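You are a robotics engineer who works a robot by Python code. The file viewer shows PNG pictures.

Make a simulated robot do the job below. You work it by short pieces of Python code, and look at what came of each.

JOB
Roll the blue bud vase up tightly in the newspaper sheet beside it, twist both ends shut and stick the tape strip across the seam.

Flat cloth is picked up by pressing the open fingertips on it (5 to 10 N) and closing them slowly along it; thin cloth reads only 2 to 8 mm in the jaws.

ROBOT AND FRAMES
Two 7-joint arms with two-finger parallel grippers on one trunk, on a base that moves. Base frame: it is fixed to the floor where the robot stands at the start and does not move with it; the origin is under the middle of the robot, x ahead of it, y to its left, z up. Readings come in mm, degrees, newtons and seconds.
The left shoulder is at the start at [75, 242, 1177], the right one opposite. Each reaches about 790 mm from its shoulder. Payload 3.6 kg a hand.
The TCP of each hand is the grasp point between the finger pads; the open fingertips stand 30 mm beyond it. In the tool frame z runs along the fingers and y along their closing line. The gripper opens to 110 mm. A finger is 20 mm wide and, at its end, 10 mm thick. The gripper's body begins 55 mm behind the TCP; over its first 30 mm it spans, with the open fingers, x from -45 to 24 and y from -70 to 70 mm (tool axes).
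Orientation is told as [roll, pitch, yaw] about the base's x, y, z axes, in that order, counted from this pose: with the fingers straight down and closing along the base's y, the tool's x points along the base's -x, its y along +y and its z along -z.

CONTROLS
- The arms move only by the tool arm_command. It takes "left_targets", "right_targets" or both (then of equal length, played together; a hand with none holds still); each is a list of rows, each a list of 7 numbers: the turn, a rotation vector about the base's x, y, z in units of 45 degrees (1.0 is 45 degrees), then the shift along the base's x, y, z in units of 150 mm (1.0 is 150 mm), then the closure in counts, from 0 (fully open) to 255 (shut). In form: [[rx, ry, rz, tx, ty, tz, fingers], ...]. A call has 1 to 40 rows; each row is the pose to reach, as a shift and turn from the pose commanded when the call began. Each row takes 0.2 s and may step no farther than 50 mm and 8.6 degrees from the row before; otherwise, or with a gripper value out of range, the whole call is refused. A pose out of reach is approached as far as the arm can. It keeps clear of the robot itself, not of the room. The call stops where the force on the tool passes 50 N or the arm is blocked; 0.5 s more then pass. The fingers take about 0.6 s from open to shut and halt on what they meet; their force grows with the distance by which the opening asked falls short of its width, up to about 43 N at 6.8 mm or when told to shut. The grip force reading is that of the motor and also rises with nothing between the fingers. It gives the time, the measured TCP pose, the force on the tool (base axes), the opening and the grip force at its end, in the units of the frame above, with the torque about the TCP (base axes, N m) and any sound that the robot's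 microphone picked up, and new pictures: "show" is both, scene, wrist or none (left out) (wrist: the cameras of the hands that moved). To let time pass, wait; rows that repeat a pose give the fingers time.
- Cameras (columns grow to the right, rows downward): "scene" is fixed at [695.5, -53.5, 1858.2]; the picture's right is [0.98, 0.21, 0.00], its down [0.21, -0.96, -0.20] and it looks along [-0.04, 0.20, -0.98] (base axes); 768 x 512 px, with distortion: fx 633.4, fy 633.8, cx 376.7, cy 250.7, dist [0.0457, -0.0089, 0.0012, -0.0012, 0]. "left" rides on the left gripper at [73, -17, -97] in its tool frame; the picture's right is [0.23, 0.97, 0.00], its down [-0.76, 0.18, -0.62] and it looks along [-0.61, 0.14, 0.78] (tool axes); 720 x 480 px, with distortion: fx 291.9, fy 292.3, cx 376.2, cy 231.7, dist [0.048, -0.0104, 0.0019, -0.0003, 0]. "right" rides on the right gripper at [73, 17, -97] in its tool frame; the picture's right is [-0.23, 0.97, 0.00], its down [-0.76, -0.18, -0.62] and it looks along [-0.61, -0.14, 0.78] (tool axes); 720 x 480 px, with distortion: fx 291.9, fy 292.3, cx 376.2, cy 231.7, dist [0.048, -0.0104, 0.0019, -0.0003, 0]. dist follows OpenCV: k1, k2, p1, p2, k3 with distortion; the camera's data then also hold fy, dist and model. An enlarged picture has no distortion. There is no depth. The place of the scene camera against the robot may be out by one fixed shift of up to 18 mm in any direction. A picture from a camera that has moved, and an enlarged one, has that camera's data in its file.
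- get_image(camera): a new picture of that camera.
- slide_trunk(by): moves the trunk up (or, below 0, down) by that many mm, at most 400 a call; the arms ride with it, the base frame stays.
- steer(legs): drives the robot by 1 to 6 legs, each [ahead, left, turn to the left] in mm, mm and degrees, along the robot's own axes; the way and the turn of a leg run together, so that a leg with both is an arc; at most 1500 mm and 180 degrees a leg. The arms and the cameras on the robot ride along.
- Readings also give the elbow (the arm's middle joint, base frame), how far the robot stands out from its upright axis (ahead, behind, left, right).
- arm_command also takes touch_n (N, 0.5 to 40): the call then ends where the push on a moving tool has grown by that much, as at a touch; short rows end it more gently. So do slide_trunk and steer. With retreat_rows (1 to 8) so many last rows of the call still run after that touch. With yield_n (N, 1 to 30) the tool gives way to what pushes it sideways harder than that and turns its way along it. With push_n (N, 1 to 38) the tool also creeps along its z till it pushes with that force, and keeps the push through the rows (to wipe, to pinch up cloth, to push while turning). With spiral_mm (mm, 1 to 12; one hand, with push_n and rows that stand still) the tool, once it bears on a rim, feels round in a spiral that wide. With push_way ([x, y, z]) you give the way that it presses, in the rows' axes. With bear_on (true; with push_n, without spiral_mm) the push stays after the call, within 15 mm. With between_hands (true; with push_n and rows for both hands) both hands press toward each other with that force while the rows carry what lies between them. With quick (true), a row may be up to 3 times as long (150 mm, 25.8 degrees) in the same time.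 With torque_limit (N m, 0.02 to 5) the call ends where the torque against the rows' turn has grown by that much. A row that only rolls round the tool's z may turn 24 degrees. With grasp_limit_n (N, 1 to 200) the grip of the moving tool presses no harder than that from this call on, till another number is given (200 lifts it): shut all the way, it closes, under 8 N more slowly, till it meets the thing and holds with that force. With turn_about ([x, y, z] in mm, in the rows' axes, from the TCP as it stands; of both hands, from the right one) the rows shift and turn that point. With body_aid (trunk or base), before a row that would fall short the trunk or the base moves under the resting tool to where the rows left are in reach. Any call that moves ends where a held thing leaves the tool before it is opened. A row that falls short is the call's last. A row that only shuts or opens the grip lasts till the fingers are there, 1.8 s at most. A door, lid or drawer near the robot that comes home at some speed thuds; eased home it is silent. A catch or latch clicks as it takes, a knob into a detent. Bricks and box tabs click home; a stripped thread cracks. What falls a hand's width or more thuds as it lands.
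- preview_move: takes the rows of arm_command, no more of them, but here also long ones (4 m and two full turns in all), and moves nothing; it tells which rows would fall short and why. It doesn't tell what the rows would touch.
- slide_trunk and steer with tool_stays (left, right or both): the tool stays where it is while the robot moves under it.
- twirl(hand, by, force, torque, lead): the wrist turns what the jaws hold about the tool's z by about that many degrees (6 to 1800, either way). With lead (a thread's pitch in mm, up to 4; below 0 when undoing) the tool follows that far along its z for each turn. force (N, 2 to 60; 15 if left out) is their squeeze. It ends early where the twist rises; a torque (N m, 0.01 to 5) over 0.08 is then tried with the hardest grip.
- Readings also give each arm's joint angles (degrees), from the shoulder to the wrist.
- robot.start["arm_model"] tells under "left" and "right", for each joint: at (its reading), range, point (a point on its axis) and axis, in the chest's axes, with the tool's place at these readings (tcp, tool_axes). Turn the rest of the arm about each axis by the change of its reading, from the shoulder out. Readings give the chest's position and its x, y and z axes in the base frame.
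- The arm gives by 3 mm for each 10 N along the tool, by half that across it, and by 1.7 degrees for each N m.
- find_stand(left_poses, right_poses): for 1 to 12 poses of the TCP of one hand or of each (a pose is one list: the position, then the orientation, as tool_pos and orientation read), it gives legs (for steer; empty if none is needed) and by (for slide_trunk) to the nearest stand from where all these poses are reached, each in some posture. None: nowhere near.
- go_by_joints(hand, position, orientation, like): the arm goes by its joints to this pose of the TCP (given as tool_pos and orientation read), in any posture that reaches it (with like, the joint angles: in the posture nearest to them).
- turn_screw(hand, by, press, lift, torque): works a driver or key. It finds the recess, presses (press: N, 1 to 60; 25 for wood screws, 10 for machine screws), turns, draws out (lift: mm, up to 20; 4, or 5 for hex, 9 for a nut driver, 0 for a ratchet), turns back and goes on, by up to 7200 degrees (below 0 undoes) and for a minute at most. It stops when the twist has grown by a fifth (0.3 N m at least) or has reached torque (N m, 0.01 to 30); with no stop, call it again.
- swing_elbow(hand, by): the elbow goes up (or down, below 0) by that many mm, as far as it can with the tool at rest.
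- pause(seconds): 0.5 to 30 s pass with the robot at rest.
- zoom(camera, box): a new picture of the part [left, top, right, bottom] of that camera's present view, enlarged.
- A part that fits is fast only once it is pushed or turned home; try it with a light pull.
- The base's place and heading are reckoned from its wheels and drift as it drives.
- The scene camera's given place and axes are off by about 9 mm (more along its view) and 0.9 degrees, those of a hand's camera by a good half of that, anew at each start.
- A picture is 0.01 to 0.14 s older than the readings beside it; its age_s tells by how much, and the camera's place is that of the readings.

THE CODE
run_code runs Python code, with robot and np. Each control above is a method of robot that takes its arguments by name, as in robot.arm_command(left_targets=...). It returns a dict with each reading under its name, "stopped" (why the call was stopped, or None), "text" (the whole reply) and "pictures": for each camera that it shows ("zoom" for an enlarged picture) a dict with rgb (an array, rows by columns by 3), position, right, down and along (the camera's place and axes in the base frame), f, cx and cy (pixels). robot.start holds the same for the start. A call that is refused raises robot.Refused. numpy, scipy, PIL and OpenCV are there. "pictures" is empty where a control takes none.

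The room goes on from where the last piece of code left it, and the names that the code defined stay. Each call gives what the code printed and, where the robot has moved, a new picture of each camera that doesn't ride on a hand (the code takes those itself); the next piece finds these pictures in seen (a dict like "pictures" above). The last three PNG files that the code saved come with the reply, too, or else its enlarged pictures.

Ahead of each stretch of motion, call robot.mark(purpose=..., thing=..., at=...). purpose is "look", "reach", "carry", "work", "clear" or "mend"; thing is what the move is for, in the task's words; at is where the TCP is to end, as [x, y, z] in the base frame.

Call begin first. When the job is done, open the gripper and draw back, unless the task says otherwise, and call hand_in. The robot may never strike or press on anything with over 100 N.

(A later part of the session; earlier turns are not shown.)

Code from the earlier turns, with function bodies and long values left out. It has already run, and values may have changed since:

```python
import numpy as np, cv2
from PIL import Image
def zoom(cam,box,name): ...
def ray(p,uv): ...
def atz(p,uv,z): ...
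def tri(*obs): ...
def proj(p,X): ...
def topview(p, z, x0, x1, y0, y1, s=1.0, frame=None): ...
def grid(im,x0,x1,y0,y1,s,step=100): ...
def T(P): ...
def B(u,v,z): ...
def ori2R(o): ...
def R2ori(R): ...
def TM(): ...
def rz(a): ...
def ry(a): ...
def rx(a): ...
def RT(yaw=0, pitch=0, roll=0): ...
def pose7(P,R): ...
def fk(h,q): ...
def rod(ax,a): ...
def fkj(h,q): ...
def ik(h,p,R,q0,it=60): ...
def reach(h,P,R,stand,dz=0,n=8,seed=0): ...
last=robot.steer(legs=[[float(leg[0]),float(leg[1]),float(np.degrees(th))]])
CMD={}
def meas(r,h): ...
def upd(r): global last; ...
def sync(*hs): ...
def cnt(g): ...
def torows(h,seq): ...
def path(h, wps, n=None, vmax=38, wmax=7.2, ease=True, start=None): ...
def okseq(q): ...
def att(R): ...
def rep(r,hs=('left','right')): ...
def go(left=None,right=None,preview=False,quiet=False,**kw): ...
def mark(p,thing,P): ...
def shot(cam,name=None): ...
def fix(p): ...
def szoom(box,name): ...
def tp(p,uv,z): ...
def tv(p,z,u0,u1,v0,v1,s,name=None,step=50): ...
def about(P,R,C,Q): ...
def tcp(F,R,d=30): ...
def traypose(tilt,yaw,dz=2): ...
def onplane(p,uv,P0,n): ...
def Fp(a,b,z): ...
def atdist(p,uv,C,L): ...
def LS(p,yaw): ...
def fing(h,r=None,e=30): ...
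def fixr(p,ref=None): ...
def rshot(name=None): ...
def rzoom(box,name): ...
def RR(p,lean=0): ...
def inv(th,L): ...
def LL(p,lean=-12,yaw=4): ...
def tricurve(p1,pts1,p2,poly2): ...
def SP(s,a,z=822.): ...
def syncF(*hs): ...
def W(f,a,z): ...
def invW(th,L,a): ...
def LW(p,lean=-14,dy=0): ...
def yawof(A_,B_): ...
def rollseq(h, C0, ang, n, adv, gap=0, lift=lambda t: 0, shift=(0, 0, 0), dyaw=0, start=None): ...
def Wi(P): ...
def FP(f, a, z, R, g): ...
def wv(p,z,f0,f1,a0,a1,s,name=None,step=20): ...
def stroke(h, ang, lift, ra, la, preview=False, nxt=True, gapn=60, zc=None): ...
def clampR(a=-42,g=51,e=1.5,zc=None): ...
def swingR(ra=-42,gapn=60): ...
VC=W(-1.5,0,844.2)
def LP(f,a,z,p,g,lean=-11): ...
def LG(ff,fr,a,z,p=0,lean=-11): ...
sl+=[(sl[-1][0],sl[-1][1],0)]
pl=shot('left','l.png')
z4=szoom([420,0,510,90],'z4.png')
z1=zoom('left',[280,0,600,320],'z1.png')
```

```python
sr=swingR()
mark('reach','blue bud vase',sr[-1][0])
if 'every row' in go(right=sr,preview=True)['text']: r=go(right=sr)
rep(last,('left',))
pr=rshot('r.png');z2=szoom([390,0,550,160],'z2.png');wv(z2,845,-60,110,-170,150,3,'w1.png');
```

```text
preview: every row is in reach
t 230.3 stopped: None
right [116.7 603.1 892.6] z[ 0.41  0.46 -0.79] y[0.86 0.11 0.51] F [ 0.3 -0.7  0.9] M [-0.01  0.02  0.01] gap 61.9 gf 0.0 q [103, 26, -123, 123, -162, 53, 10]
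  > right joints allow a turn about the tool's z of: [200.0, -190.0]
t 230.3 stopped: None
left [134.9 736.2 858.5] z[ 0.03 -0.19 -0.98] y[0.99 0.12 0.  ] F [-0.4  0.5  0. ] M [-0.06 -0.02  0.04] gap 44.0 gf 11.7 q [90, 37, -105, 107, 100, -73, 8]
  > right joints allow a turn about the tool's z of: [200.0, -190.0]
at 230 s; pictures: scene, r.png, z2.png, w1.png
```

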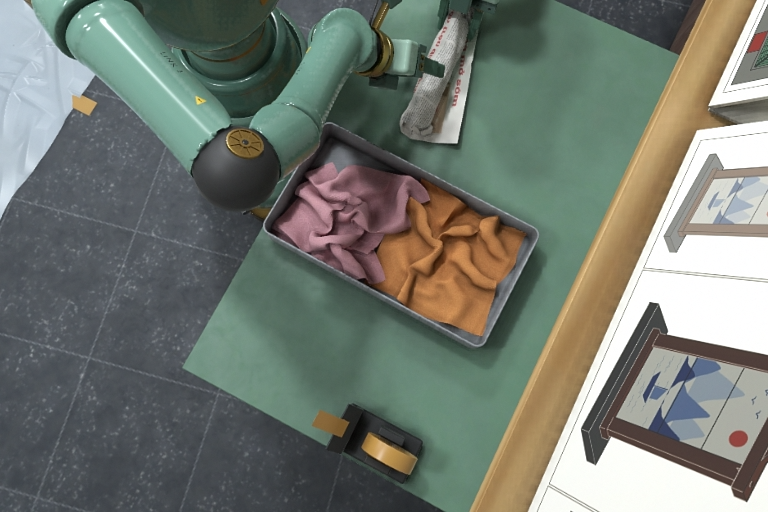

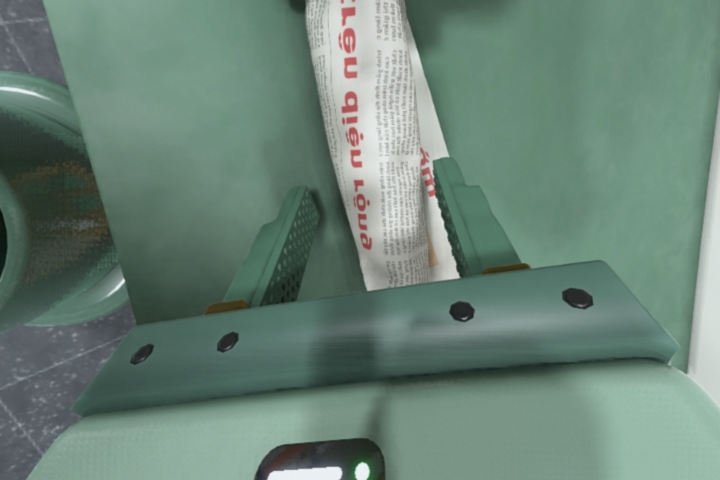

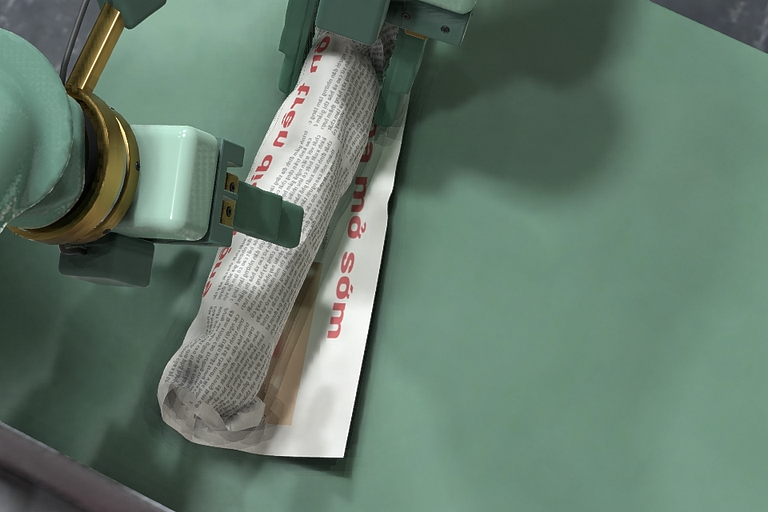

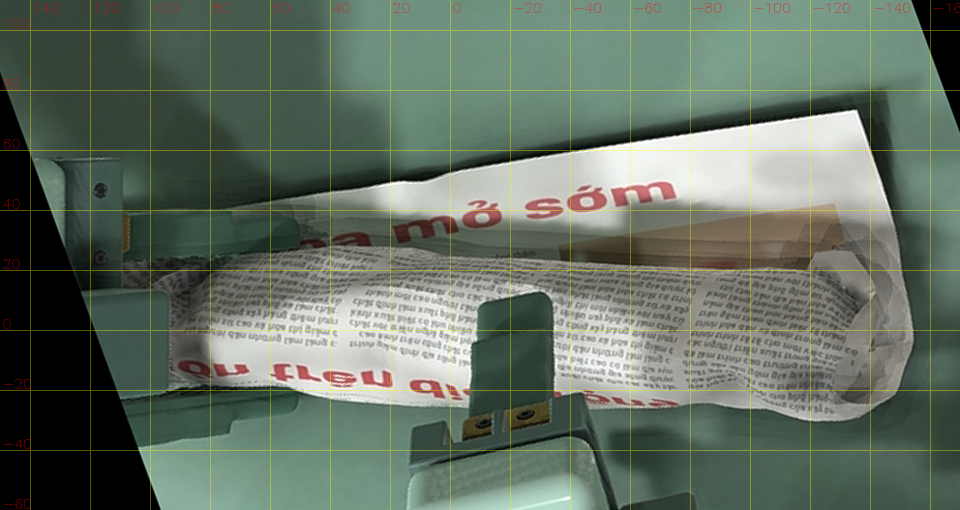

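```python
def clampR(a=-42,g=51,e=1.5,zc=None,n=5):
    Rr=RR(30,24);Fc=W(0,a,zc or VC[2])+e*Rr[:,2];d=(g-51)/2
    sr=path('right',[FP(12+d*.5,a-2,VC[2]+28+d,Rr,g+7),FP(19.5+d*.87,a,VC[2]+19+d*.5,Rr,g+3),(tcp(Fc,Rr),Rr,g)],n=n)
    sr+=[(sr[-1][0],Rr,0)]
    mark('work','blue bud vase',tcp(Fc,Rr))
    if 'every row' in go(right=sr,preview=True)['text']: return go(right=sr)
r=clampR(-20,54,n=6)
rep(last,('left',))
pr=rshot('r.png');z2=szoom([390,0,550,160],'z2.png')
```

```text
preview: every row is in reach
t 233.3 stopped: None
right [134.9 631.8 868. ] z[ 0.4   0.46 -0.79] y[0.86 0.11 0.5 ] F [-2.  -0.2 -0.2] M [-0.    0.05  0.  ] gap 44.5 gf 11.2 q [99, 20, -122, 113, -160, 50, 9]
  > right joints allow a turn about the tool's z of: [200.0, -200.0]
t 233.3 stopped: None
left [135.  736.2 858.4] z[ 0.02 -0.19 -0.98] y[0.99 0.12 0.  ] F [2.2 0.8 1.5] M [-0.03  0.02  0.16] gap 44.0 gf 11.2 q [90, 37, -105, 107, 100, -73, 8]
  > right joints allow a turn about the tool's z of: [200.0, -200.0]
at 233 s; pictures: scene, r.png, z2.png
```

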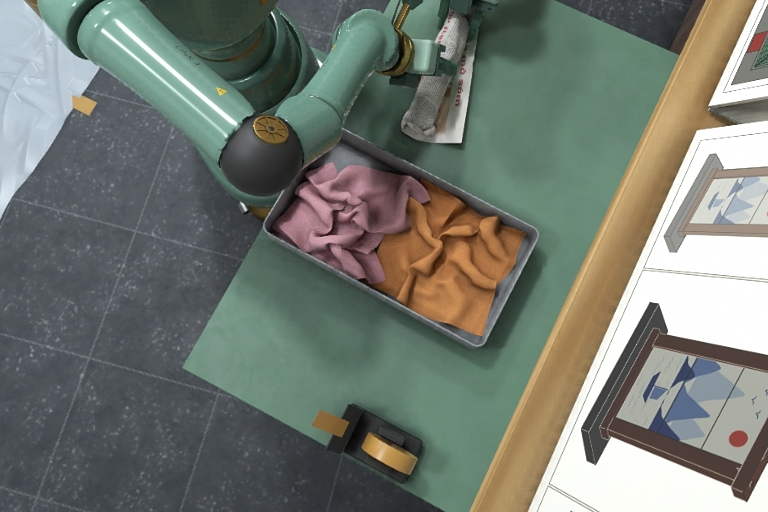

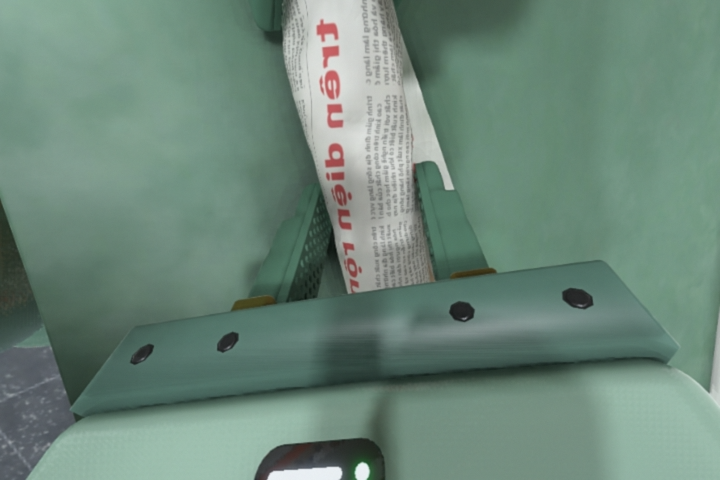

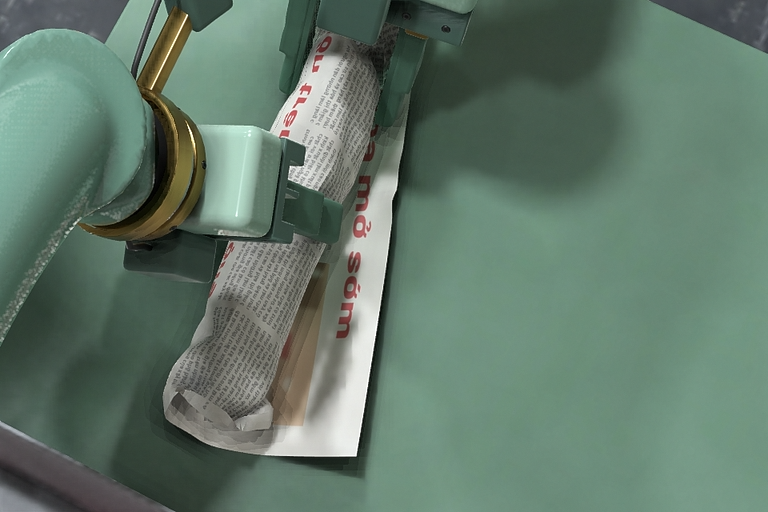

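```python
def gstroke(ang,lift,gl=49,n=11,dl=(0,0,0.5)):
    sync('left','right')
    P,R=CMD['left'];dl=np.array(dl,float)
    sl=[(P+dl,R,gl)]
    sh=[(*CMD['right'],0)]*2+rollseq('right',VC,ang,n,0,lift=lift)
    mark('work','blue bud vase',sh[-1][0])
    if 'every row' in go(left=sl,right=sh,preview=True)['text']: return go(left=sl,right=sh)
r=gstroke(60,lambda t:1.5*np.sin(np.pi*t))
pl=shot('left','l.png');pr=rshot('r.png');z2=szoom([390,0,550,160],'z2.png')
```

```text
preview: every row is in reach
t 236.6 stopped: None
left [134.1 739.5 856.7] z[ 0.02 -0.19 -0.98] y[ 0.99  0.12 -0.  ] F [ 1.   0.4 -0.3] M [-0.01  0.03  0.01] gap 49.1 gf 1.0 q [90, 37, -105, 106, 100, -73, 7]
right [161.9 635.3 865.6] z[-0.51  0.35 -0.79] y[ 0.86  0.11 -0.5 ] F [0.1 0.  2.2] M [ 0.01 -0.02  0.09] gap 44.5 gf 11.5 q [92, 4, -116, 56, -65, 86, -80]
  > left joints allow a turn about the tool's z of: [180.0, -180.0]
  > right joints allow a turn about the tool's z of: [260.0, -90.0]
at 237 s; pictures: scene, l.png, r.png, z2.png
```

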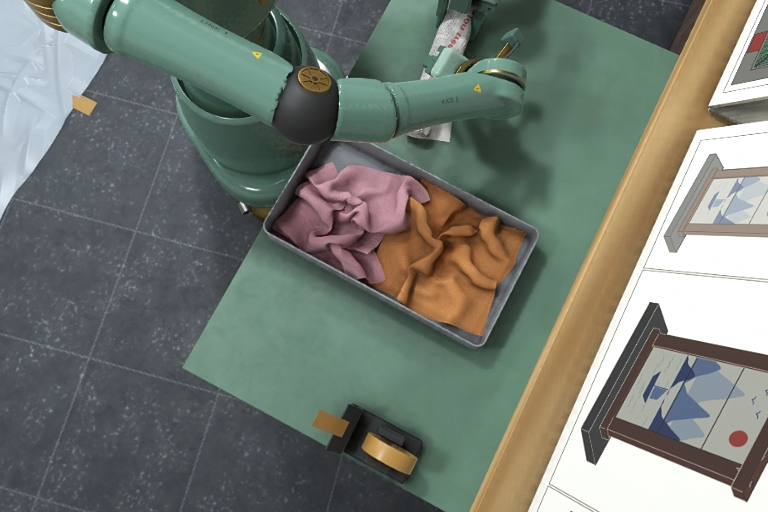

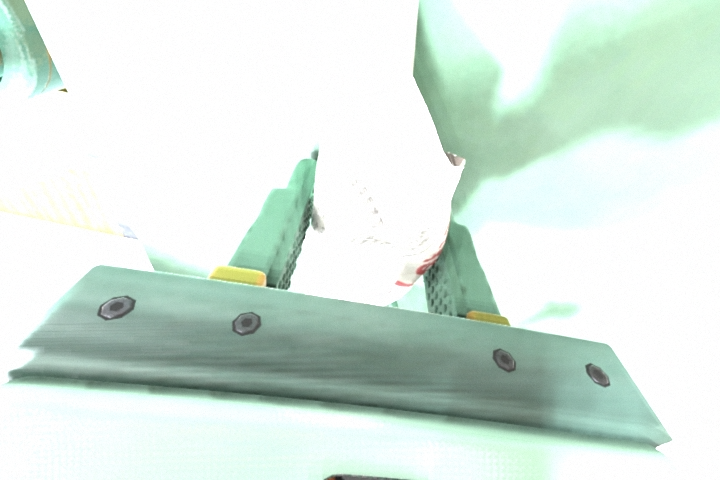

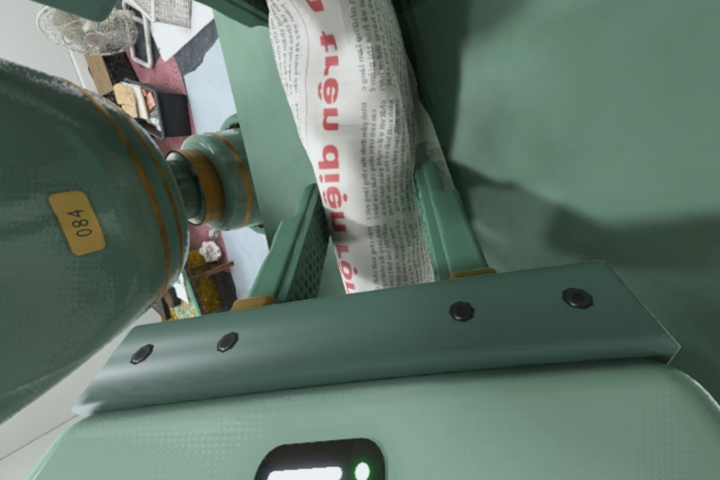

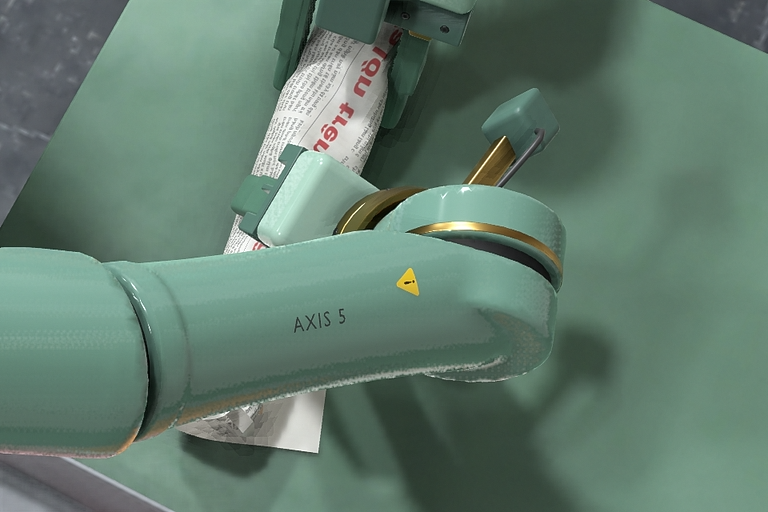

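```python
z4=szoom([420,0,510,90],'z4.png')
wv(z4,845,-60,90,-40,150,4,'w1.png')
z1=zoom('left',[240,0,560,320],'z1.png')
for uv in [(465,160),(447,152),(415,75),(420,0),(452,210),(440,255),(315,150),(312,220)]:
    print(uv,[Wi(tp(pl,uv,z))[:2].tolist() for z in (822,845,868)])
```

```text
(465, 160) [[35.8, 88.6], [25.3, 102.9], [14.7, 117.3]]
(447, 152) [[26.0, 90.6], [17.3, 104.6], [8.7, 118.5]]
(415, 75) [[0.9, 118.7], [-2.8, 127.2], [-6.6, 135.6]]
(420, 0) [[-4.7, 139.9], [-7.3, 144.2], [-10.0, 148.6]]
(452, 210) [[43.8, 56.3], [31.7, 76.9], [19.5, 97.6]]
(440, 255) [[53.8, 14.8], [39.7, 43.6], [25.5, 72.4]]
(315, 150) [[-33.8, 76.0], [-30.8, 92.9], [-27.7, 109.6]]
(312, 220) [[-32.4, 26.2], [-29.6, 52.7], [-26.9, 79.4]]
at 237 s; pictures: z4.png, w1.png, z1.png
```

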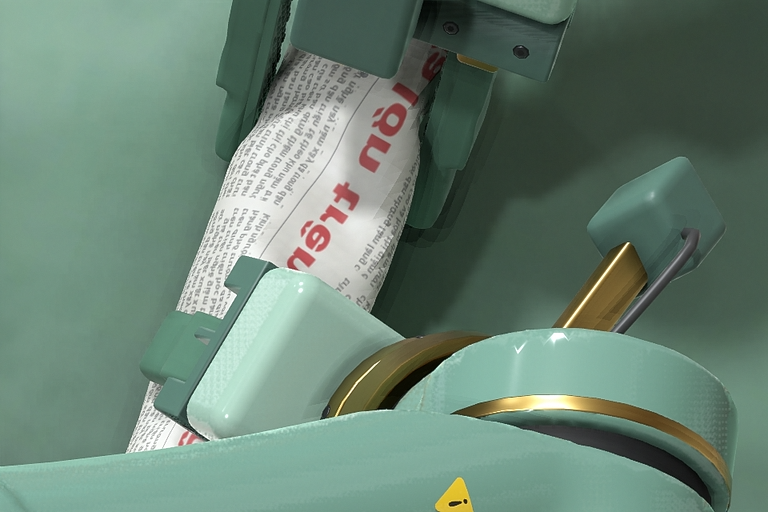

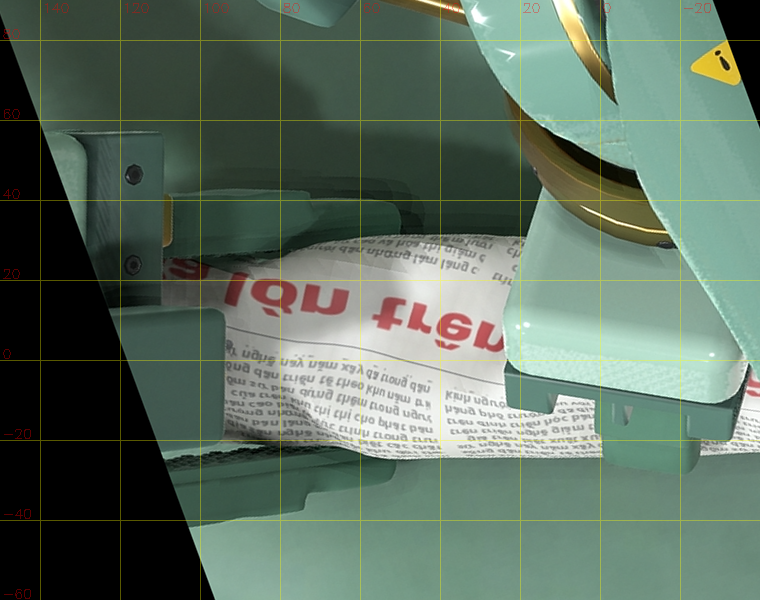

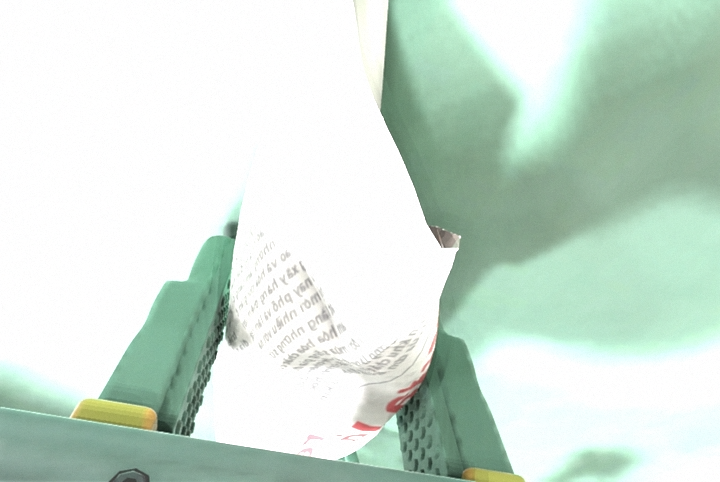

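```python
sync('left');P,R=CMD['left']
print(Wi(P+30*R[:,2]))
Pn=tcp(W(0.5,67,827.5),R)
mark('work','blue bud vase',Pn)
r=go(left=[(Pn,R,45),(Pn,R,0)])
sr=swingR(-20)
mark('reach','blue bud vase',sr[-1][0])
if 'every row' in go(right=sr,preview=True)['text']: r=go(right=sr)
rep(last,('left',))
pr=rshot('r.png');z2=szoom([390,0,550,160],'z2.png');wv(z2,845,-60,110,-170,150,3,'w1.png');
```

```text
[  0.6  68.1 827.3]
t 237.6 stopped: None
left [134.8 738.  856.2] z[ 0.02 -0.19 -0.98] y[ 0.99  0.12 -0.01] F [ 2.   2.9 -0.1] M [0.03 0.01 0.05] gap 44.4 gf 9.0 q [90, 37, -105, 106, 100, -73, 8]
  > left joints allow a turn about the tool's z of: [180.0, -180.0]
preview: every row is in reach
t 241.5 stopped: None
right [111.3 626.  892. ] z[ 0.41  0.46 -0.79] y[0.86 0.1  0.5 ] F [-0.2  0.6 -0.2] M [ 0.01 -0.02  0.01] gap 61.3 gf 0.0 q [104, 20, -124, 121, -163, 54, 15]
  > right joints allow a turn about the tool's z of: [190.0, -200.0]
t 241.5 stopped: None
left [135.1 737.6 856.1] z[ 0.02 -0.19 -0.98] y[ 0.99  0.12 -0.01] F [ 0.1 -1.1  0.4] M [0.02 0.01 0.  ] gap 44.2 gf 8.0 q [90, 37, -105, 106, 100, -73, 8]
  > right joints allow a turn about the tool's z of: [190.0, -200.0]
at 242 s; pictures: scene, r.png, z2.png, w1.png
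```

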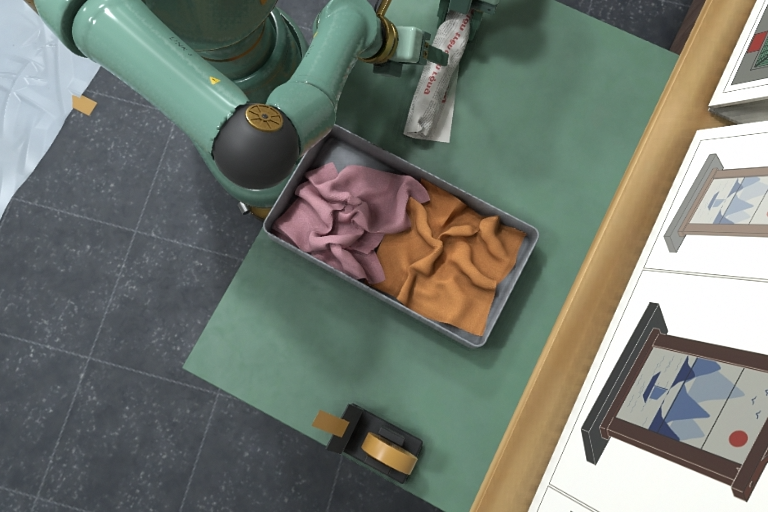

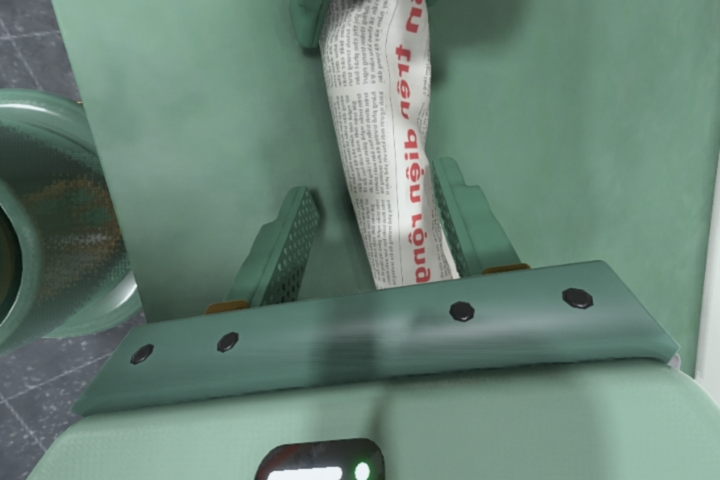

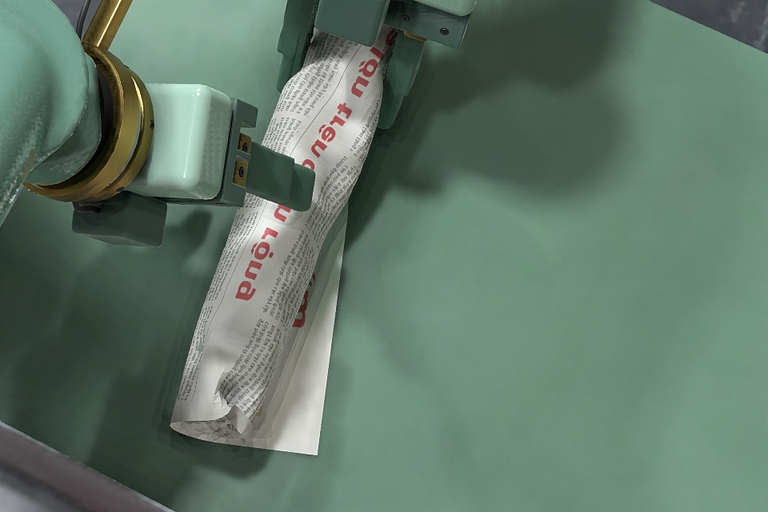

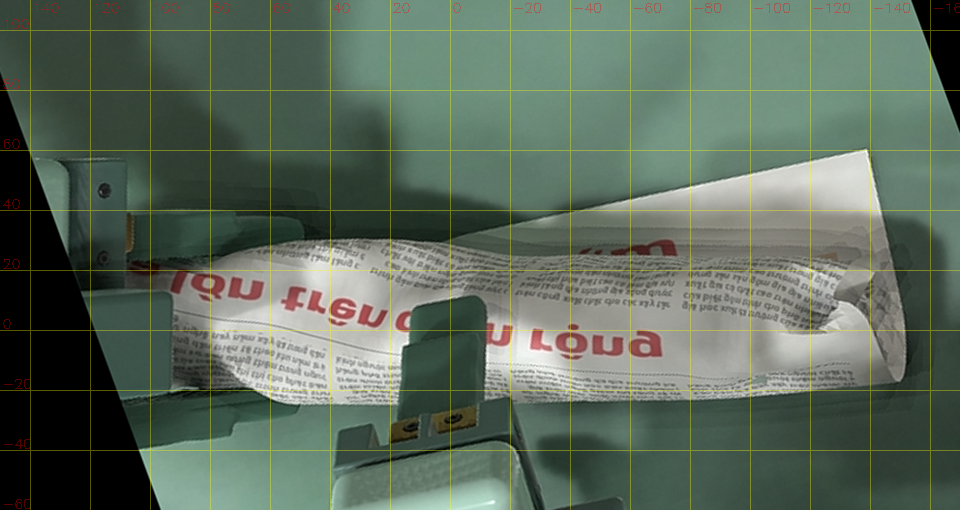

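```python
def clampR(a=-42,g=51,e=1.5,zc=None,n=5,pre=[]):
    Rr=RR(30,24);Fc=W(0,a,zc or VC[2])+e*Rr[:,2];d=(g-51)/2
    sr=path('right',pre+[FP(12+d*.5,a-1,VC[2]+28+d,Rr,g+7),FP(19.5+d*.87,a,VC[2]+19+d*.5,Rr,g+3),(tcp(Fc,Rr),Rr,g)],n=n)
    sr+=[(sr[-1][0],Rr,0)]
    mark('work','blue bud vase',tcp(Fc,Rr))
    if 'every row' in go(right=sr,preview=True)['text']: return go(right=sr)
r=clampR(-52,52,n=7,pre=[FP(6,-46,881,RR(30,24),61)])
rep(last,('left',))
pr=rshot('r.png');z2=szoom([390,0,550,160],'z2.png')
```

```text
preview: every row is in reach
t 244.2 stopped: None
right [137.  601.4 866.1] z[ 0.4   0.46 -0.79] y[0.86 0.1  0.5 ] F [-0.6  0.3  0.6] M [0.02 0.04 0.04] gap 44.5 gf 12.0 q [98, 26, -123, 116, -161, 48, 8]
  > right joints allow a turn about the tool's z of: [210.0, -190.0]
t 244.2 stopped: None
left [135.1 737.6 856.2] z[ 0.02 -0.19 -0.98] y[ 0.99  0.12 -0.  ] F [ 0.3  0.1 -0.3] M [-0.03 -0.03  0.  ] gap 44.2 gf 8.8 q [90, 37, -105, 106, 100, -73, 8]
  > right joints allow a turn about the tool's z of: [210.0, -190.0]
at 244 s; pictures: scene, r.png, z2.png
```

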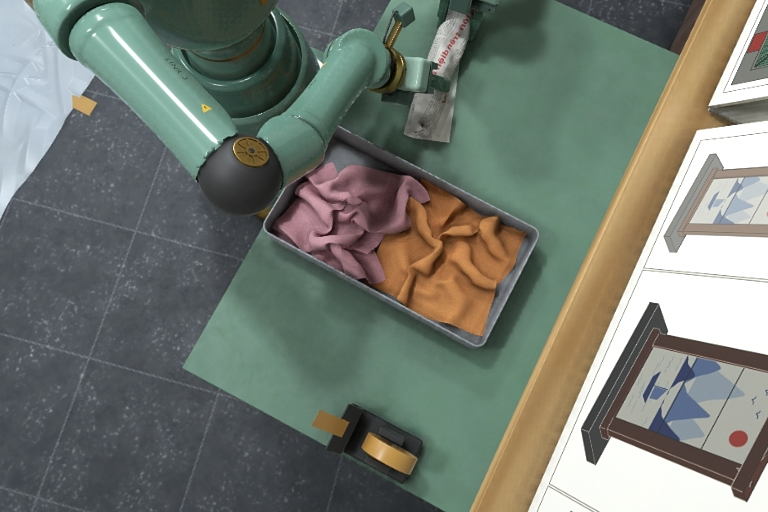

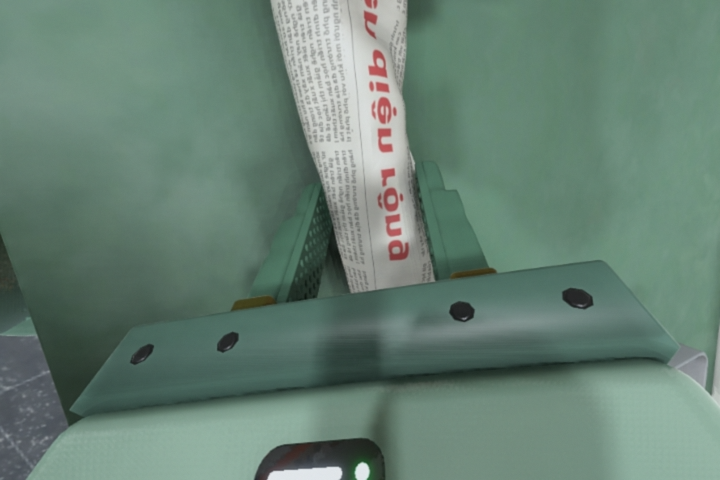

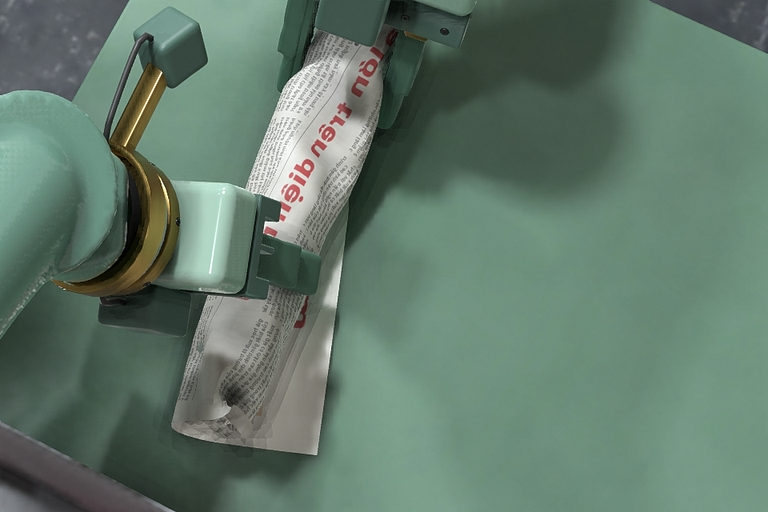

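```python
sl=path('left',[LP(2,67,831,-3,58),LP(3,48,845,-17,64),LP(2.5,24,846,-26,60),LP(0,22,843.5,-27,46.5)],n=10)
mark('work','newspaper sheet',sl[-1][0])
if 'every row' in go(left=sl,preview=True)['text']: r=go(left=sl)
rep(last,('right',))
pl=shot('left','l.png');pr=rshot('r.png');z2=szoom([390,0,550,160],'z2.png')
```

```text
preview: every row is in reach
t 247.2 stopped: None
left [153.5 694.4 871.1] z[-0.42 -0.25 -0.87] y[ 0.88  0.11 -0.45] F [-1.4  0.1  0. ] M [ 0.02 -0.04 -0.01] gap 48.0 gf 1.2 q [89, 22, -102, 75, 142, -93, -6]
  > left joints allow a turn about the tool's z of: [210.0, -190.0]
t 247.2 stopped: None
right [137.3 601.2 865.9] z[ 0.4   0.46 -0.79] y[0.86 0.1  0.5 ] F [-0.1 -0.   0.7] M [ 0.03  0.02 -0.01] gap 44.5 gf 12.4 q [98, 26, -123, 116, -161, 48, 8]
  > left joints allow a turn about the tool's z of: [210.0, -190.0]
at 247 s; pictures: scene, l.png, r.png, z2.png
```

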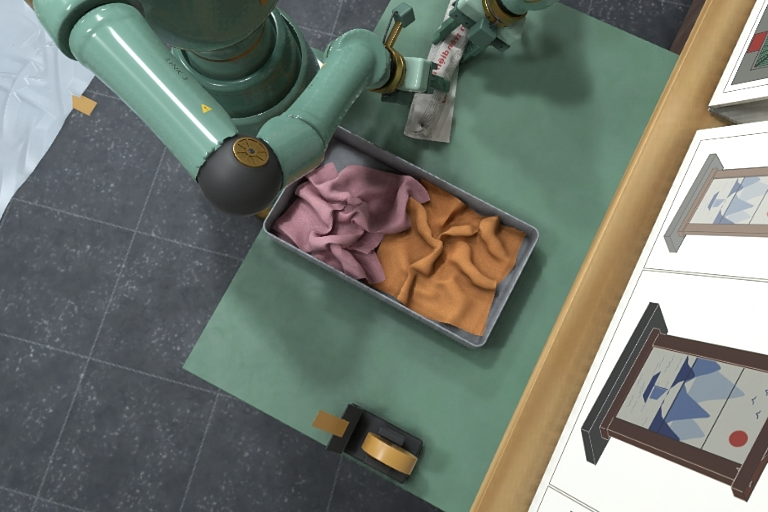

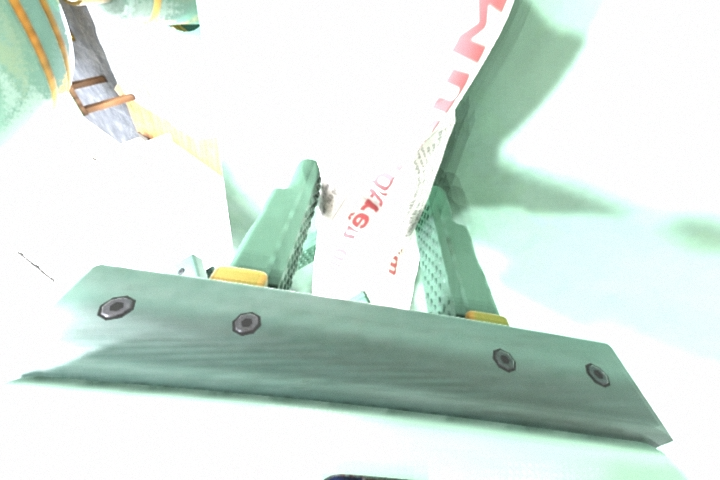

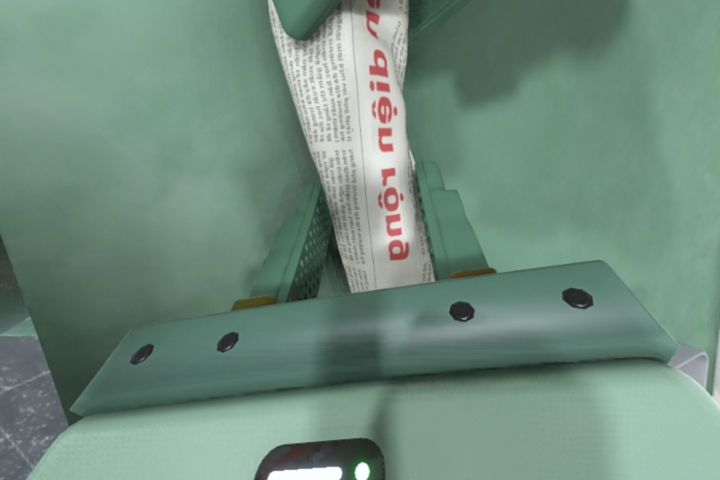

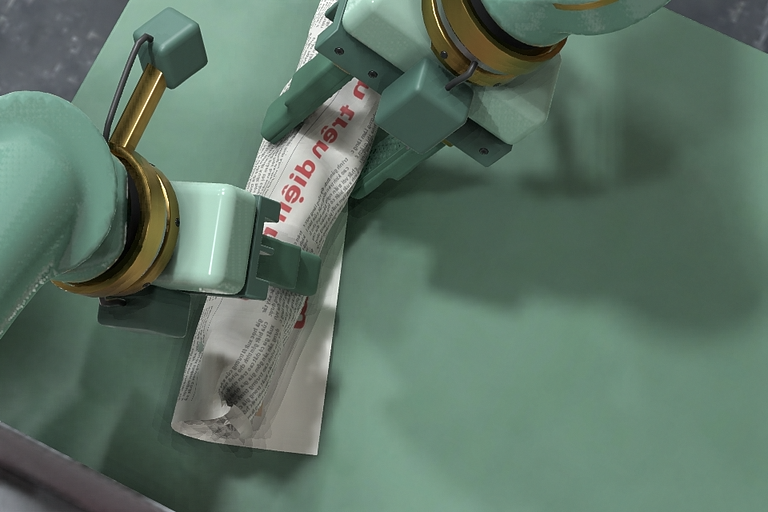

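```python
def LE(a,p,e,g,f=0,lean=-11,dz=0): 
    R=LW(p,lean);return (tcp(W(f,a,VC[2]+dz)+e*np.array([R[0,2],R[1,2],R[2,2]])*1.0,R),R,g)
sl=[(*CMD['left'],45)]*2
for t in np.linspace(0,1,9)[1:]:
    s=0.7*t+0.3*(0.5-0.5*np.cos(np.pi*t))
    sl.append(LE(22+2*s,-27+35*s,0.7+13.8*s,45))
sr=[(*CMD['right'],47.5)]
mark('work','newspaper sheet',sl[-1][0])
if 'every row' in go(left=sl,right=sr,preview=True)['text']: r=go(left=sl,right=sr)
pl=shot('left','l.png');pr=rshot('r.png');z2=szoom([390,0,550,160],'z2.png')
```

```text
preview: every row is in reach
t 250.0 stopped: None
left [137.3 690.1 861.7] z[ 0.15 -0.17 -0.97] y[0.98 0.12 0.13] F [-0.9 -0.4  6.3] M [-0.01  0.1   0.05] gap 45.8 gf 3.8 q [93, 29, -108, 108, 90, -71, 21]
right [138.1 602.4 866.6] z[ 0.41  0.46 -0.79] y[0.86 0.1  0.5 ] F [-1.   0.   0.3] M [-0.05 -0.02  0.03] gap 47.6 gf 0.3 q [98, 25, -123, 116, -161, 48, 7]
  > left joints allow a turn about the tool's z of: [190.0, -150.0]
  > right joints allow a turn about the tool's z of: [210.0, -190.0]
at 250 s; pictures: scene, l.png, r.png, z2.png
```

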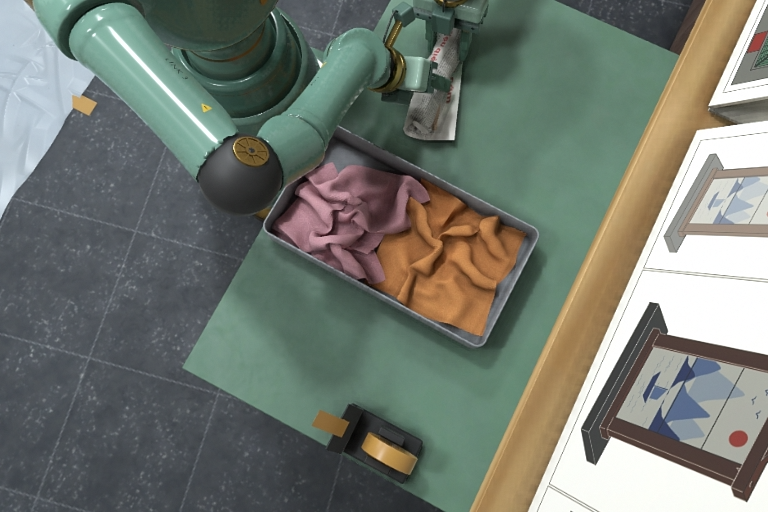

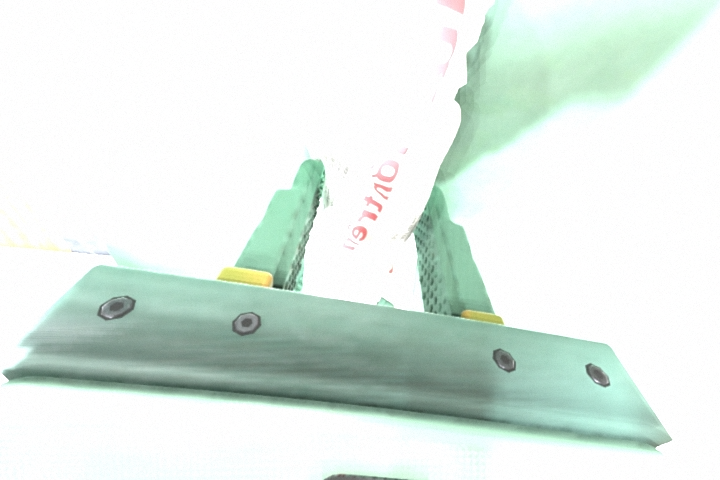

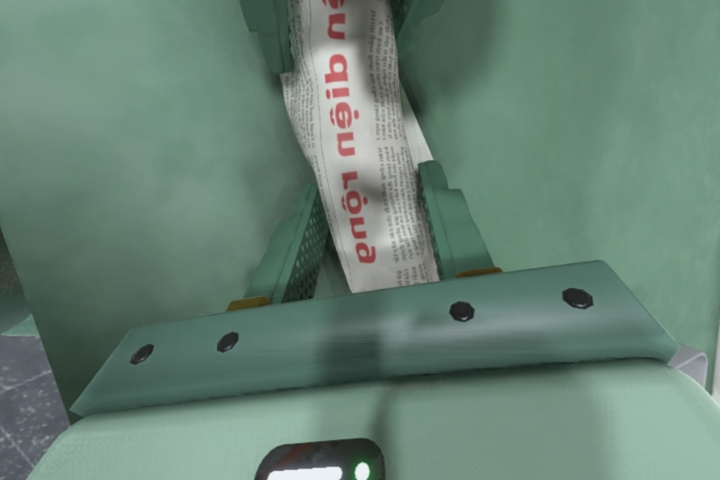

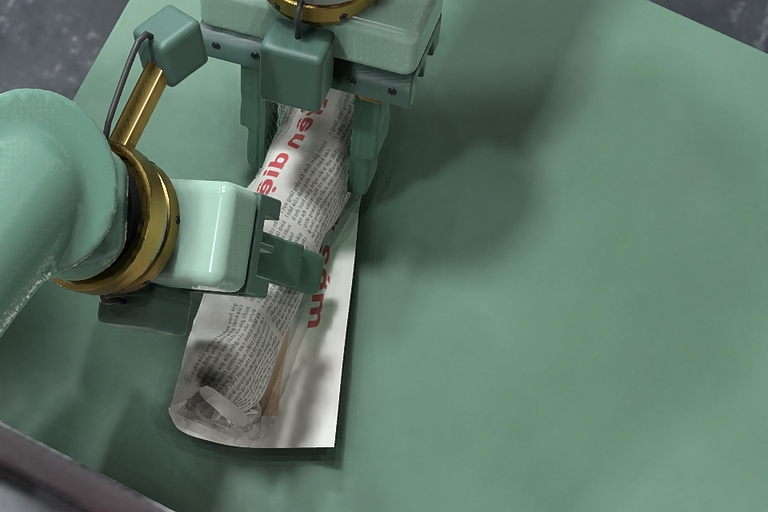

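```python
wv(z2,845,-60,110,-170,150,3,'w1.png')
z5=rzoom([230,0,500,220],'z5.png')
wv(z5,830,-60,60,-70,50,5,'w2.png');
```

```text
at 250 s; pictures: w1.png, z5.png, w2.png
```

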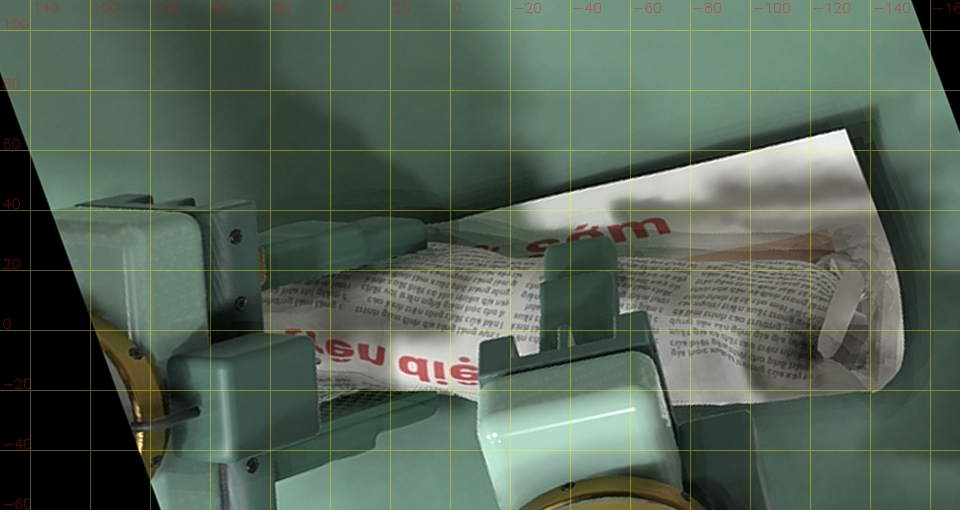

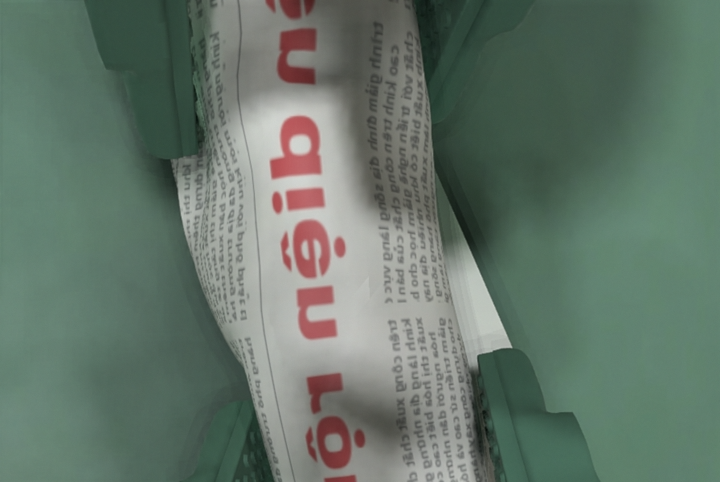

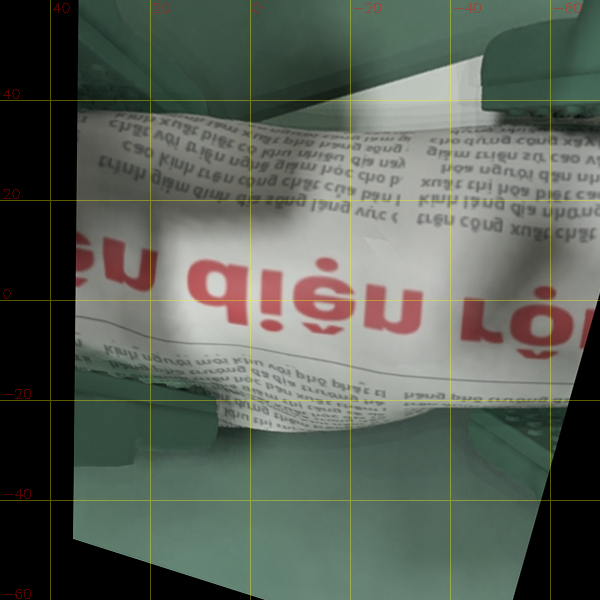

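```python
for uv in [(494,0),(466,55),(466,85),(456,97),(460,125),(437,180),(415,228)]:
    print(uv,[Wi(tp(pl,uv,z))[:2].tolist() for z in (825,845,860)])
z1=zoom('left',[240,0,560,320],'z1.png')
a=z1['rgb'].astype(float);Image.fromarray(np.clip((a-200)*255/55,0,255).astype('uint8')).save('z1c.png')
```

```text
(494, 0) [[22.5, 96.5], [13.2, 99.4], [6.3, 101.6]]
(466, 55) [[21.0, 80.0], [11.9, 85.7], [5.2, 90.1]]
(466, 85) [[26.1, 70.1], [16.1, 77.5], [8.7, 83.1]]
(456, 97) [[24.1, 64.9], [14.6, 73.2], [7.4, 79.5]]
(460, 125) [[31.6, 53.5], [20.8, 63.8], [12.7, 71.5]]
(437, 180) [[33.8, 21.5], [22.6, 37.3], [14.2, 49.2]]
(415, 228) [[35.2, -18.6], [23.7, 4.2], [15.1, 21.1]]
at 250 s; pictures: z1.png, z1c.png
```

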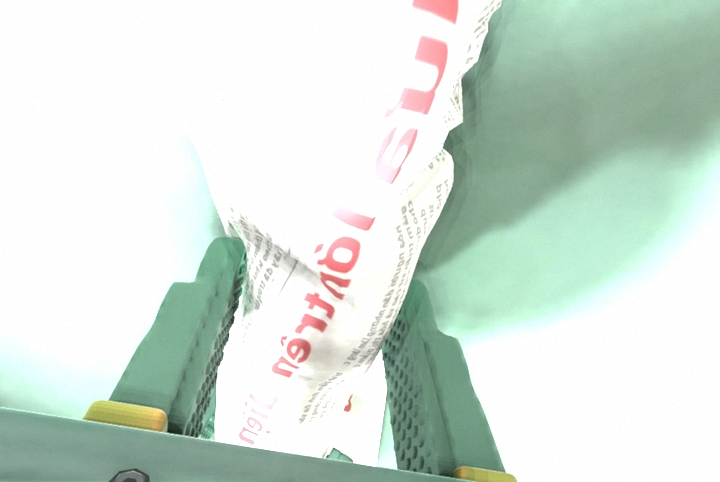

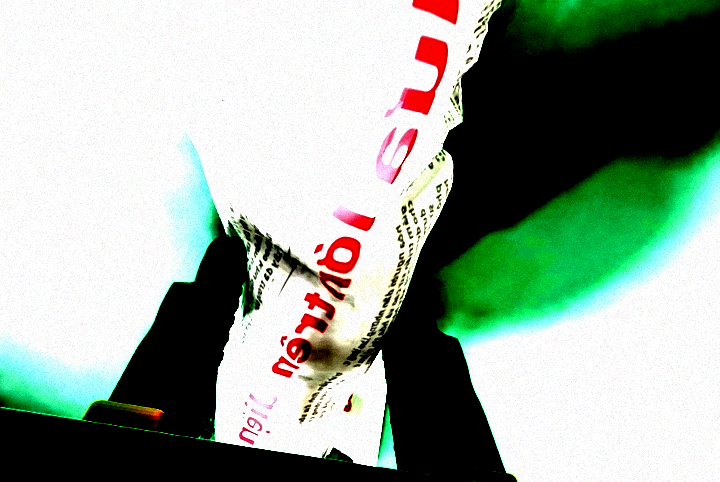

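```python
Pl,Rl=CMD['left'];Pr,Rr=CMD['right']
sl=[(Pl,Rl,45),(Pl+[0,0,3],Rl,45),(Pl+[0,0,5.5],Rl,45)]
sr=[(Pr,Rr,0),(Pr+[0,0,1],Rr,0),(Pr+[0,0,3],Rr,0)]
mark('work','blue bud vase',sr[-1][0])
r=go(left=sl,right=sr)
pl=shot('left','l.png');z5=rzoom([230,0,500,220],'z5.png');z2=szoom([390,0,550,160],'z2.png')
wv(z2,845,-60,110,-170,150,3,'w1.png');
```

```text
t 251.4 stopped: None
left [138.3 691.4 865.5] z[ 0.15 -0.17 -0.97] y[0.98 0.12 0.13] F [-0.5 -2.8  0.8] M [-0.04  0.03 -0.01] gap 45.4 gf 2.1 q [93, 29, -108, 109, 90, -72, 21]
right [136.9 601.3 868. ] z[ 0.41  0.47 -0.79] y[0.86 0.1  0.5 ] F [-0.6  2.2 -1.8] M [0.05 0.   0.02] gap 44.4 gf 11.1 q [98, 26, -122, 116, -162, 48, 8]
  > left joints allow a turn about the tool's z of: [190.0, -150.0]
  > right joints allow a turn about the tool's z of: [210.0, -190.0]
at 252 s; pictures: scene, z5.png, z2.png, w1.png
```

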